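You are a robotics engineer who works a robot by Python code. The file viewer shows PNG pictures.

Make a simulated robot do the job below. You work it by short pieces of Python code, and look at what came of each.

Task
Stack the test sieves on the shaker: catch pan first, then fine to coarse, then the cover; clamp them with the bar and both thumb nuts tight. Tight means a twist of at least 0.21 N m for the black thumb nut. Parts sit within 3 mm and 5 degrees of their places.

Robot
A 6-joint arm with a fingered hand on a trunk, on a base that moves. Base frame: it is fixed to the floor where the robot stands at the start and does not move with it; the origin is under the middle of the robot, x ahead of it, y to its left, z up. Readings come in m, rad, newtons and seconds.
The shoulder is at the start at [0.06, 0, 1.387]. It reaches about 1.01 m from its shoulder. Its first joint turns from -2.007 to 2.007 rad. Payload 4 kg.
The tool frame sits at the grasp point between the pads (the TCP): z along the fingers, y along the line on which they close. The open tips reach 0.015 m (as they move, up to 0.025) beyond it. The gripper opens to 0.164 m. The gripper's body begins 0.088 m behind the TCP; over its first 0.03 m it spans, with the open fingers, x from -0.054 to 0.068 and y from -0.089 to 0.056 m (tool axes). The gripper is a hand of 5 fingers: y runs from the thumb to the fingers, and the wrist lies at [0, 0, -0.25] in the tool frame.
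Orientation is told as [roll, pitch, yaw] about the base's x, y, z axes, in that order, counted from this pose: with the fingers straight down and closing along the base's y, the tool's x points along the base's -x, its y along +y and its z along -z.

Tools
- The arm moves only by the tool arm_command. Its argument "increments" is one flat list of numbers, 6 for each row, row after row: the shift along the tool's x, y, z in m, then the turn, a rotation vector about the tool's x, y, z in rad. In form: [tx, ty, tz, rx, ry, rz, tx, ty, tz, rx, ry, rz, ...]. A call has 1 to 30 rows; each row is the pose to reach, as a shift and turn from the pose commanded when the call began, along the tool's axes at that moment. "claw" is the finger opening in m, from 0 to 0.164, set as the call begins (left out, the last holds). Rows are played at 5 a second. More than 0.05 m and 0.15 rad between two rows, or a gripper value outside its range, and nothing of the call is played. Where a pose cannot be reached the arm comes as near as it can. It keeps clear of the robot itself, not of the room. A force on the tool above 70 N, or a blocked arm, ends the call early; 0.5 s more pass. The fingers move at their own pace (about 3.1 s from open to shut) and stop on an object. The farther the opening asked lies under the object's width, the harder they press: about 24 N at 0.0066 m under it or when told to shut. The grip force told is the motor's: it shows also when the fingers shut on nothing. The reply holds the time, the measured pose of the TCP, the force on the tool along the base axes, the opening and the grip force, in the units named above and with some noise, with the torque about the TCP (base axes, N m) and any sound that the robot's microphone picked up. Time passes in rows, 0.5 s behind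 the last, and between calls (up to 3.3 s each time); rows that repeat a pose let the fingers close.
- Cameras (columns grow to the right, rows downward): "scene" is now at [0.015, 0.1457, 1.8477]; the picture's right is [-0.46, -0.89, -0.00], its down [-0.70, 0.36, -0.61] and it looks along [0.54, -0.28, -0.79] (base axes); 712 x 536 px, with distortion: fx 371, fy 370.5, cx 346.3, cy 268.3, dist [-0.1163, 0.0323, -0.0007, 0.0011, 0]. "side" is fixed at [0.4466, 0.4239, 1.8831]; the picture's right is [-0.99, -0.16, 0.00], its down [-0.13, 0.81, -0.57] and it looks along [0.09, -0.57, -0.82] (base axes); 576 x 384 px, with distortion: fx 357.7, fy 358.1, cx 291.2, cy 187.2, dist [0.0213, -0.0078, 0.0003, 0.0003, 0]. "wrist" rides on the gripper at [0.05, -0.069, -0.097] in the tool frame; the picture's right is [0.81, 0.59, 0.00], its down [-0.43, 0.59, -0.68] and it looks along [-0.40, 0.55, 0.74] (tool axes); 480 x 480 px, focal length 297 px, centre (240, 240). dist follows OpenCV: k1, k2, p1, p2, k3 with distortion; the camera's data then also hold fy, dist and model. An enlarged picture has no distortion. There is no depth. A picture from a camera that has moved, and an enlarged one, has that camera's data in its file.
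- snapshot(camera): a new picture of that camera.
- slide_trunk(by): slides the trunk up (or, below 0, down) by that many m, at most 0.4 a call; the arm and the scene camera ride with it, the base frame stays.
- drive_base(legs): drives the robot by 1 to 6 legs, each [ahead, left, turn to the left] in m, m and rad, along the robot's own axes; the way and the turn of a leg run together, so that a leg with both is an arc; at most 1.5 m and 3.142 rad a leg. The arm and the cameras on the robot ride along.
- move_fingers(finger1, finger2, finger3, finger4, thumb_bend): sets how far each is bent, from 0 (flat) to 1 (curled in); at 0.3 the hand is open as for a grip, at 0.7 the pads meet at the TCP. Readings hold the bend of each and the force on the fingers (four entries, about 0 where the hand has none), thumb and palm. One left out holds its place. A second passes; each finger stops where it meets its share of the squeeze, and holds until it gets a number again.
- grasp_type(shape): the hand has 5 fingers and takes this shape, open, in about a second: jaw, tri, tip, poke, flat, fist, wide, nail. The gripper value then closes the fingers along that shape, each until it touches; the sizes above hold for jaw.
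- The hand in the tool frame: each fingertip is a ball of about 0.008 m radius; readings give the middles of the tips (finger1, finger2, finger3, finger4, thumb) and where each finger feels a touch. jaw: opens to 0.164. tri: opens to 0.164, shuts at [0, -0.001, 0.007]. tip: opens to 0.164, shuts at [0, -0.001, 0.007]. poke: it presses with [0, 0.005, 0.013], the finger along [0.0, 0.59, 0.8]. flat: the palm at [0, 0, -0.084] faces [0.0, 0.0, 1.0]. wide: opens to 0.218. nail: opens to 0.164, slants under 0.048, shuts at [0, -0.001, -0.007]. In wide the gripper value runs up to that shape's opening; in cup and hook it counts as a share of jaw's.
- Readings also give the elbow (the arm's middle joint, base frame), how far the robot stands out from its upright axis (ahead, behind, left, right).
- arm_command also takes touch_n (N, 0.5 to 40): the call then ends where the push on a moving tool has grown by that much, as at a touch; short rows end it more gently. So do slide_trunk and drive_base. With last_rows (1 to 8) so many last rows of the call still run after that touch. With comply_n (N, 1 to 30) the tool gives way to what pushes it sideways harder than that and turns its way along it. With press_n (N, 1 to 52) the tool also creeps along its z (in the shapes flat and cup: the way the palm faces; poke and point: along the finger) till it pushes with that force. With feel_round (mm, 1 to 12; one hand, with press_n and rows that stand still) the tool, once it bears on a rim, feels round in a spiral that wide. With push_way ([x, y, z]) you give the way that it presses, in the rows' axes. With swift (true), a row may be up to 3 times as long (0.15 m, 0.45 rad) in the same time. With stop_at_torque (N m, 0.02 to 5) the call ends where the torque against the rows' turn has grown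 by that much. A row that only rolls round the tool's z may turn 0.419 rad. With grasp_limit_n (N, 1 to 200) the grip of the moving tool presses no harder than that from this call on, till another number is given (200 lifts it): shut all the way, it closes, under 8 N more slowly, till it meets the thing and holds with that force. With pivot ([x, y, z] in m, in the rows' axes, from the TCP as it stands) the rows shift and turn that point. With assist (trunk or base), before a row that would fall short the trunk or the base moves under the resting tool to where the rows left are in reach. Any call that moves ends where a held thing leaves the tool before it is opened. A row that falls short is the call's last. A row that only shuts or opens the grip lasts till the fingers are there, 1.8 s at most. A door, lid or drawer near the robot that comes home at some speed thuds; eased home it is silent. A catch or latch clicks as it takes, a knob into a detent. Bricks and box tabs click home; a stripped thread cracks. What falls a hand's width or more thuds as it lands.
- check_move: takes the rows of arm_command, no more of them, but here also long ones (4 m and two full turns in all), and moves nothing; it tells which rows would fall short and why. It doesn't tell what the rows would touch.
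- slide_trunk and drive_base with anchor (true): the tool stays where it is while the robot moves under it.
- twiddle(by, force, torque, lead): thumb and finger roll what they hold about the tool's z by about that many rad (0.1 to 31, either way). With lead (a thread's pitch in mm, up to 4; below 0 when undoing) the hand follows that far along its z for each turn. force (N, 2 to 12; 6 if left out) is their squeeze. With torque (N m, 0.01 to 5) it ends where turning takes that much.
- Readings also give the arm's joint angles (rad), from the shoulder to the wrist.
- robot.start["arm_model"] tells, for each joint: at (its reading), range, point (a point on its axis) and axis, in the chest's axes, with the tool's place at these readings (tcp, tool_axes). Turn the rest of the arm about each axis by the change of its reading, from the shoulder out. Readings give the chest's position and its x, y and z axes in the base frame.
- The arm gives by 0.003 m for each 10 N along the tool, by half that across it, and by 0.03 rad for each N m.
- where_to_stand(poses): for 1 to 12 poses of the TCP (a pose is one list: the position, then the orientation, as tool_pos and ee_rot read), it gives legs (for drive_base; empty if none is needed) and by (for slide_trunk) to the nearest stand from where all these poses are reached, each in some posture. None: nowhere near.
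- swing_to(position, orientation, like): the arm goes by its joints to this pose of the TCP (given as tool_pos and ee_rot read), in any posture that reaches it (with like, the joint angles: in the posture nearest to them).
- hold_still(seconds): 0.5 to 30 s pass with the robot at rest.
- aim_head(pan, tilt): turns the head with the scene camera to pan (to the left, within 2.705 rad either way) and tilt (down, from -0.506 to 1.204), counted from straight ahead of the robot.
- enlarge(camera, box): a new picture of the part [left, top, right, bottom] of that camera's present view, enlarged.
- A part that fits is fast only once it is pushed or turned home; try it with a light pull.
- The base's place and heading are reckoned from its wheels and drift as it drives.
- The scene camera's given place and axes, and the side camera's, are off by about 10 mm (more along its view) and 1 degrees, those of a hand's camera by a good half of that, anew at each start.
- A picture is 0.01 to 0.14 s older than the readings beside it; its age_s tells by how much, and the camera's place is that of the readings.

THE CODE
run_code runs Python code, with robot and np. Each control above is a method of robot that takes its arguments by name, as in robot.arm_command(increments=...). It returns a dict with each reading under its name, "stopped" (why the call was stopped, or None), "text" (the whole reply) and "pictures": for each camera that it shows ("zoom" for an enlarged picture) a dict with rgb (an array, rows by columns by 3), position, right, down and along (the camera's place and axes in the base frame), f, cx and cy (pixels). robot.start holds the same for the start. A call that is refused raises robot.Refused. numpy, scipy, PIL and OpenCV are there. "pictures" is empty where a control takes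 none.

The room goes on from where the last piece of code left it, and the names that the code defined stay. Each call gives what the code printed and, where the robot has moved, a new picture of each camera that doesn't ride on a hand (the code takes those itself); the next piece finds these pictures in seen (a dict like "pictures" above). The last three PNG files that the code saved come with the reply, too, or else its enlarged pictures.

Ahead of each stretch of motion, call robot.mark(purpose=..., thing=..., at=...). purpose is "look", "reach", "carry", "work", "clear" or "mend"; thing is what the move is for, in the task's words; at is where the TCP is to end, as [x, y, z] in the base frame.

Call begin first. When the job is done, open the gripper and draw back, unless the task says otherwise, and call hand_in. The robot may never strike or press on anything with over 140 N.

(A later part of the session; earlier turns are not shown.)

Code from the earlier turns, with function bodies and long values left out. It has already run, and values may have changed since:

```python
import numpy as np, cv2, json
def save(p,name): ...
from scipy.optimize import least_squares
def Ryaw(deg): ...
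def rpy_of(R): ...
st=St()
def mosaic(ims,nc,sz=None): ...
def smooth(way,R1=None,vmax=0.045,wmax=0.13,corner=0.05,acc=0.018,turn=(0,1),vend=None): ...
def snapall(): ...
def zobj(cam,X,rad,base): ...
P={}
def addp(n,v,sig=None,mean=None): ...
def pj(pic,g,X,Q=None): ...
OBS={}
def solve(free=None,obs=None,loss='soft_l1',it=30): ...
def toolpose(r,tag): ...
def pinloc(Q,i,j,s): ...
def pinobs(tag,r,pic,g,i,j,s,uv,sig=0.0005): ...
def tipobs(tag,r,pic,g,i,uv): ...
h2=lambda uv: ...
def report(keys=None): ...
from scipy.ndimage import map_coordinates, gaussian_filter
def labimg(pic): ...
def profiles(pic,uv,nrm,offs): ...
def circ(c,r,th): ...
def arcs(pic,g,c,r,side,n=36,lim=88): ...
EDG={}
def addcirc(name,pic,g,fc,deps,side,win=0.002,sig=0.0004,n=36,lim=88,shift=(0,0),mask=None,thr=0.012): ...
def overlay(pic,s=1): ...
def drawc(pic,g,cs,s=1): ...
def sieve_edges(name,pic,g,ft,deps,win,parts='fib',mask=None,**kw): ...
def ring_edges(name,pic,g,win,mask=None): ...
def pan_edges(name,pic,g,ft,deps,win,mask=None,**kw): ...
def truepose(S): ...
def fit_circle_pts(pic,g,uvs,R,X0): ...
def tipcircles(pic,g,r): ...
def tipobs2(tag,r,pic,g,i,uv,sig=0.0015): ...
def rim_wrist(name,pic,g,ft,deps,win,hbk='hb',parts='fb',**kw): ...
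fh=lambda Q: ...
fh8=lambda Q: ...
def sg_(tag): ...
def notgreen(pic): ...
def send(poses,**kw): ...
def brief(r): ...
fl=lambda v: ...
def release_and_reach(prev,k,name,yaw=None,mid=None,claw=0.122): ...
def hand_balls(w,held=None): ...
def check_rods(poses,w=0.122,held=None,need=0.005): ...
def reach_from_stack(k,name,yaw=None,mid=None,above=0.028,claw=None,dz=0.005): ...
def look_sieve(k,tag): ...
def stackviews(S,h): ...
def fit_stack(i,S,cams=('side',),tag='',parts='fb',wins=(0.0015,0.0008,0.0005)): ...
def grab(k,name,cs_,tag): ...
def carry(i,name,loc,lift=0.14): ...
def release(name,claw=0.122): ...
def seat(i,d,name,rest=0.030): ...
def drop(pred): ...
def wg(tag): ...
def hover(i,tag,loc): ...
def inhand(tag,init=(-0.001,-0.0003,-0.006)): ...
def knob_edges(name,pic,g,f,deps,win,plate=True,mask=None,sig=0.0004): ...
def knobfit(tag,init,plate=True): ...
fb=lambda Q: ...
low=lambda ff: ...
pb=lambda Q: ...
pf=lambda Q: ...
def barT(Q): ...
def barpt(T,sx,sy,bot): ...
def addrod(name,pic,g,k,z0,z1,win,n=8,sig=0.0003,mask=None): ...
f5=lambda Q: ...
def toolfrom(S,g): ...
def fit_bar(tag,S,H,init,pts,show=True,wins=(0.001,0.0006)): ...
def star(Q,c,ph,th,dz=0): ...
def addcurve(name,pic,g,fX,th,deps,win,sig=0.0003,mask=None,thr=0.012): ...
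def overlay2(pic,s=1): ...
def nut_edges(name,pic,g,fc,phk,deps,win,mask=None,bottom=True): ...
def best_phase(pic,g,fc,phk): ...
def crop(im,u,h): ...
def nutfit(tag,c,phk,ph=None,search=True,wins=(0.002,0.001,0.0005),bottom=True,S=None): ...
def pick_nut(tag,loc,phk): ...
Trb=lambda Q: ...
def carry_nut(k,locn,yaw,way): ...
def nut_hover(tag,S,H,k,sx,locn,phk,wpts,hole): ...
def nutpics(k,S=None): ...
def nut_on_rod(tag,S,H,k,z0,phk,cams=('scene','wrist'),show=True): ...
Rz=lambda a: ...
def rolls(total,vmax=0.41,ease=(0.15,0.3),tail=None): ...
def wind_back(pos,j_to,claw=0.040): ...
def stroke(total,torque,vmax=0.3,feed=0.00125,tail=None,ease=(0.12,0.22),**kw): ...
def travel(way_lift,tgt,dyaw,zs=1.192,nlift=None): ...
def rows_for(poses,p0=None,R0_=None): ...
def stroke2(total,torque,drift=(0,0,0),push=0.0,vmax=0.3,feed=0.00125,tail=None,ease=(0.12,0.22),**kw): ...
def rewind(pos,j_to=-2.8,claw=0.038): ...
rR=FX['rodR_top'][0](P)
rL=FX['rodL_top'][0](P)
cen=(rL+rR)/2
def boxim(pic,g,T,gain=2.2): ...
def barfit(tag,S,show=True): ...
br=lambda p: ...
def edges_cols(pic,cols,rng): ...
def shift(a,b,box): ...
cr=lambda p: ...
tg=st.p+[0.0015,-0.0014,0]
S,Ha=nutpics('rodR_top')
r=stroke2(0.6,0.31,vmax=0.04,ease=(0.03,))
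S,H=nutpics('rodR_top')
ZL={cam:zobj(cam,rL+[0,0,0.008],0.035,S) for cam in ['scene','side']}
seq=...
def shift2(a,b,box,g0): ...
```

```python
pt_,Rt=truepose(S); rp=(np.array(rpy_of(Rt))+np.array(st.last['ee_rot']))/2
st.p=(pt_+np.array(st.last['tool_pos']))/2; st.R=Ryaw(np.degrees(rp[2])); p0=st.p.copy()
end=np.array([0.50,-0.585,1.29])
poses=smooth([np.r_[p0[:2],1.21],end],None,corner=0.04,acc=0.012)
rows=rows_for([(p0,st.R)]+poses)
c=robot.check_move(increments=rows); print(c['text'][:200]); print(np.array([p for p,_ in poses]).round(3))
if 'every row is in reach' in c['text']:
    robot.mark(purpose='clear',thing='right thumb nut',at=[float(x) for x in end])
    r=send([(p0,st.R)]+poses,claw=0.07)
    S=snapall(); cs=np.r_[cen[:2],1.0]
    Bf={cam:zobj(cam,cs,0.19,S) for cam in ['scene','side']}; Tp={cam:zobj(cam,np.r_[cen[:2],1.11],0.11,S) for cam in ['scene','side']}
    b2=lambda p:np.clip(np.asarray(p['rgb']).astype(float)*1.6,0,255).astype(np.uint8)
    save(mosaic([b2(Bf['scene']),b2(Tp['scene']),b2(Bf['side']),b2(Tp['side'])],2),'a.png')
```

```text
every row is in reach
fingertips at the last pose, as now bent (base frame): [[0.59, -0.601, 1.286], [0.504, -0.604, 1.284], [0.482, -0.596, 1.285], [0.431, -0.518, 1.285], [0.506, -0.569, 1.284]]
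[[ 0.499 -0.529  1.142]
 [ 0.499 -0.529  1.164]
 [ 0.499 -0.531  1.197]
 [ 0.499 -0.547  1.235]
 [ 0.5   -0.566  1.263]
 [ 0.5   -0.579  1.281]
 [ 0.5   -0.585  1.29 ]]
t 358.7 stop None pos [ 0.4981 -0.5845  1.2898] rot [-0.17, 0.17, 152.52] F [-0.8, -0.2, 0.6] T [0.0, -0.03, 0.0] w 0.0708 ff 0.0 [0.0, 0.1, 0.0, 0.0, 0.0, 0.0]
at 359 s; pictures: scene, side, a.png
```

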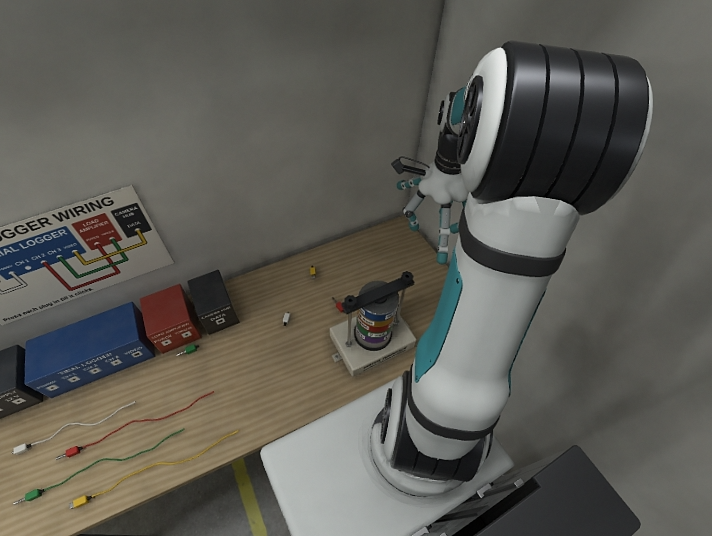

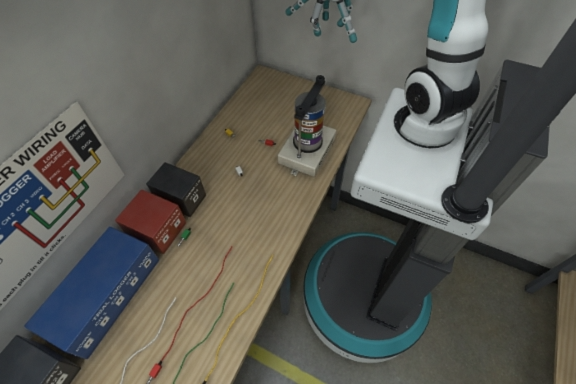

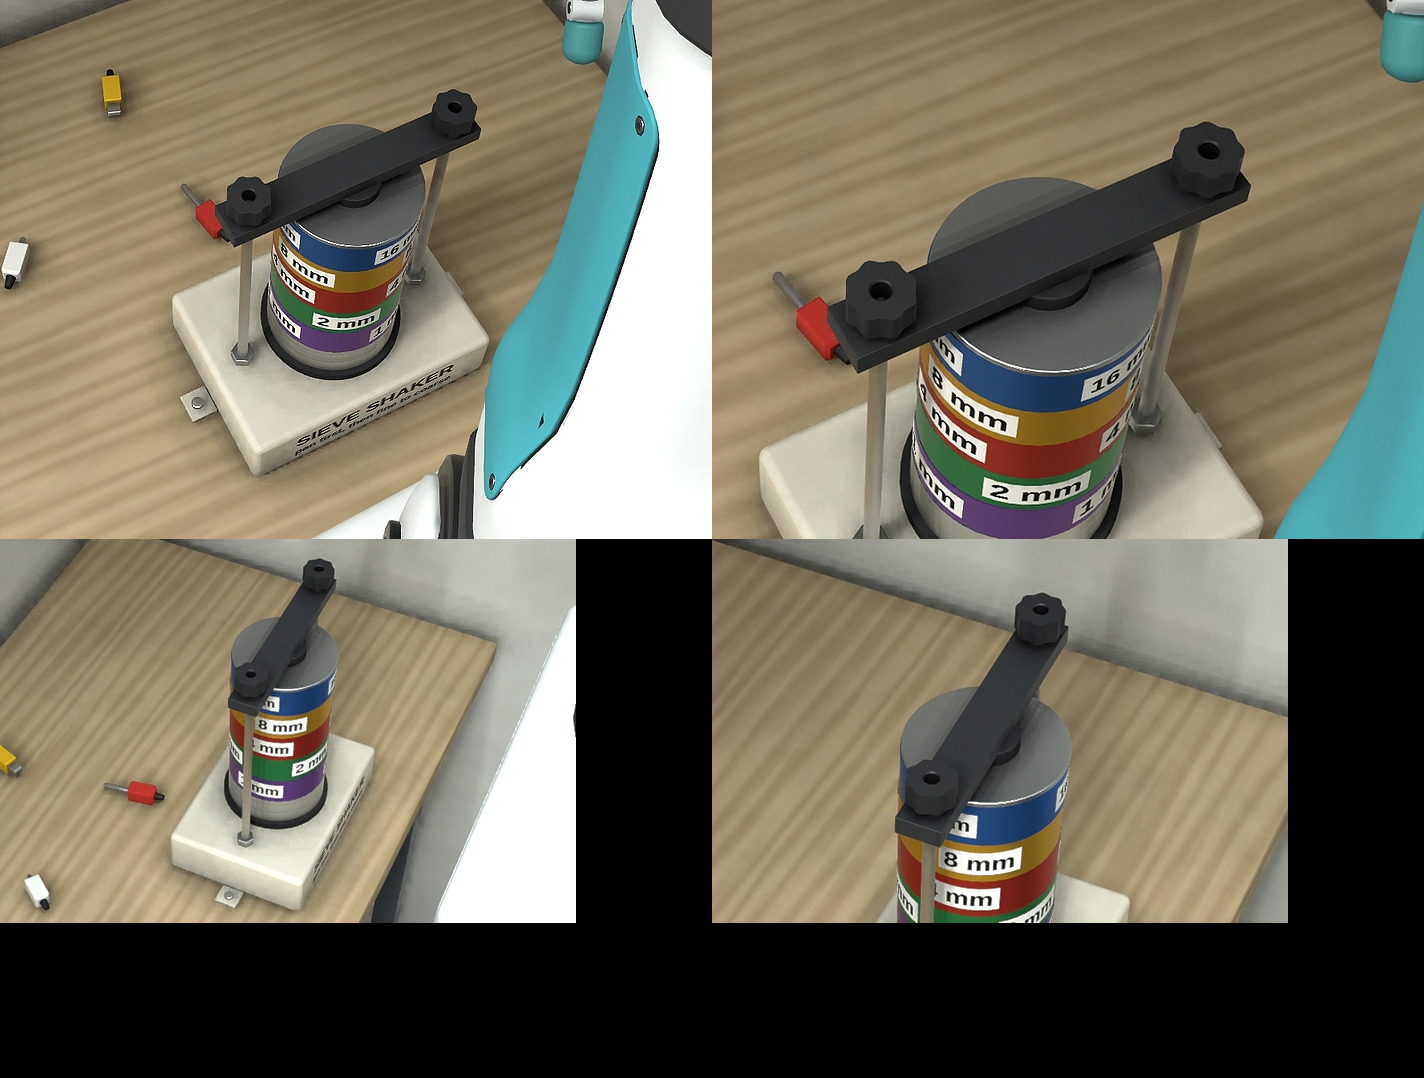

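```python
_=barfit('bend',S,show=False); print('shaker',P['shk'][:2].round(4),np.degrees(P['shk'][2]).round(2))
a0=np.asarray(robot.start['pictures']['side']['rgb']); a1=np.asarray(S['side']['rgb'])
up2=lambda a:cv2.resize(np.clip(a[40:384,0:400].astype(float)*1.4,0,255).astype(np.uint8),None,fx=1.8,fy=1.8,interpolation=cv2.INTER_CUBIC)
save(mosaic([up2(a0),up2(a1)],2),'a.png')
```

```text
bar [ 0.5202 -0.4534  1.1131] [-7.300e-01  1.000e-02  7.453e+01] sig [0.0002 0.0002 0.0004] [0.93 0.43 0.2 ] z at L/R 1.113 1.1131
shaker [ 0.5202 -0.4546] 74.17
at 359 s; pictures: a.png
```

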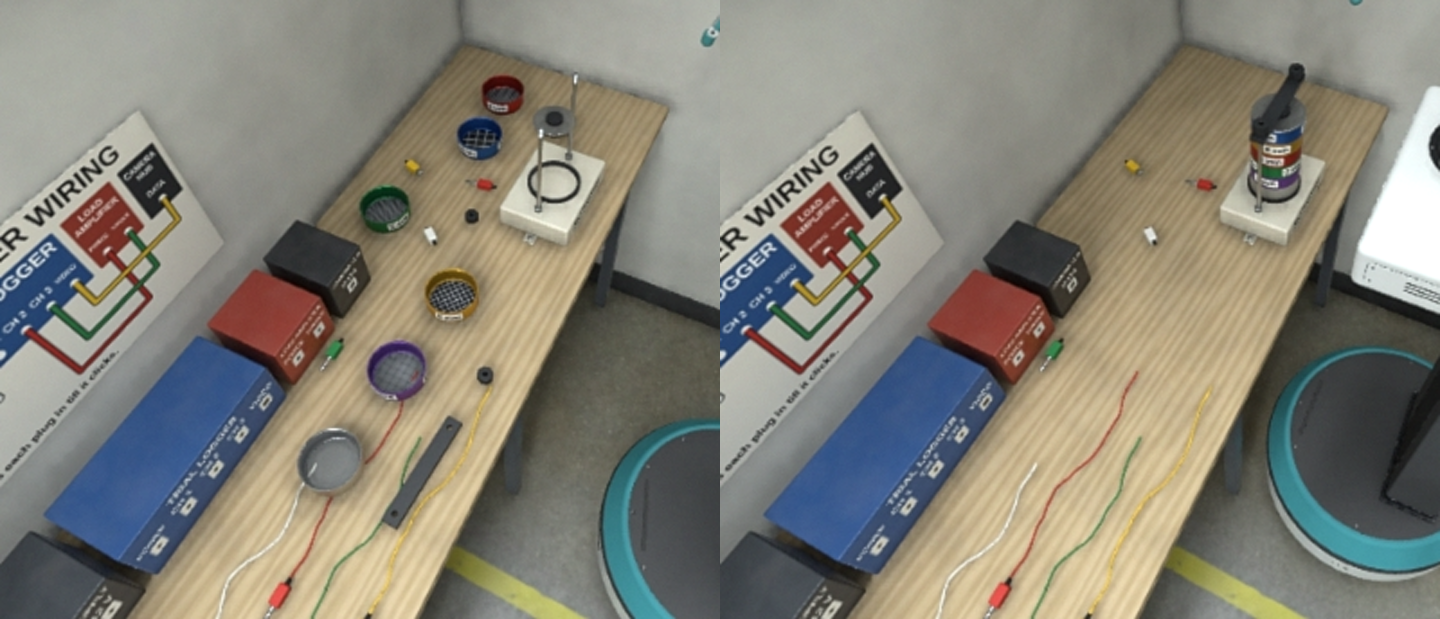

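Request:
hand_in()

```text
Handed in.
```

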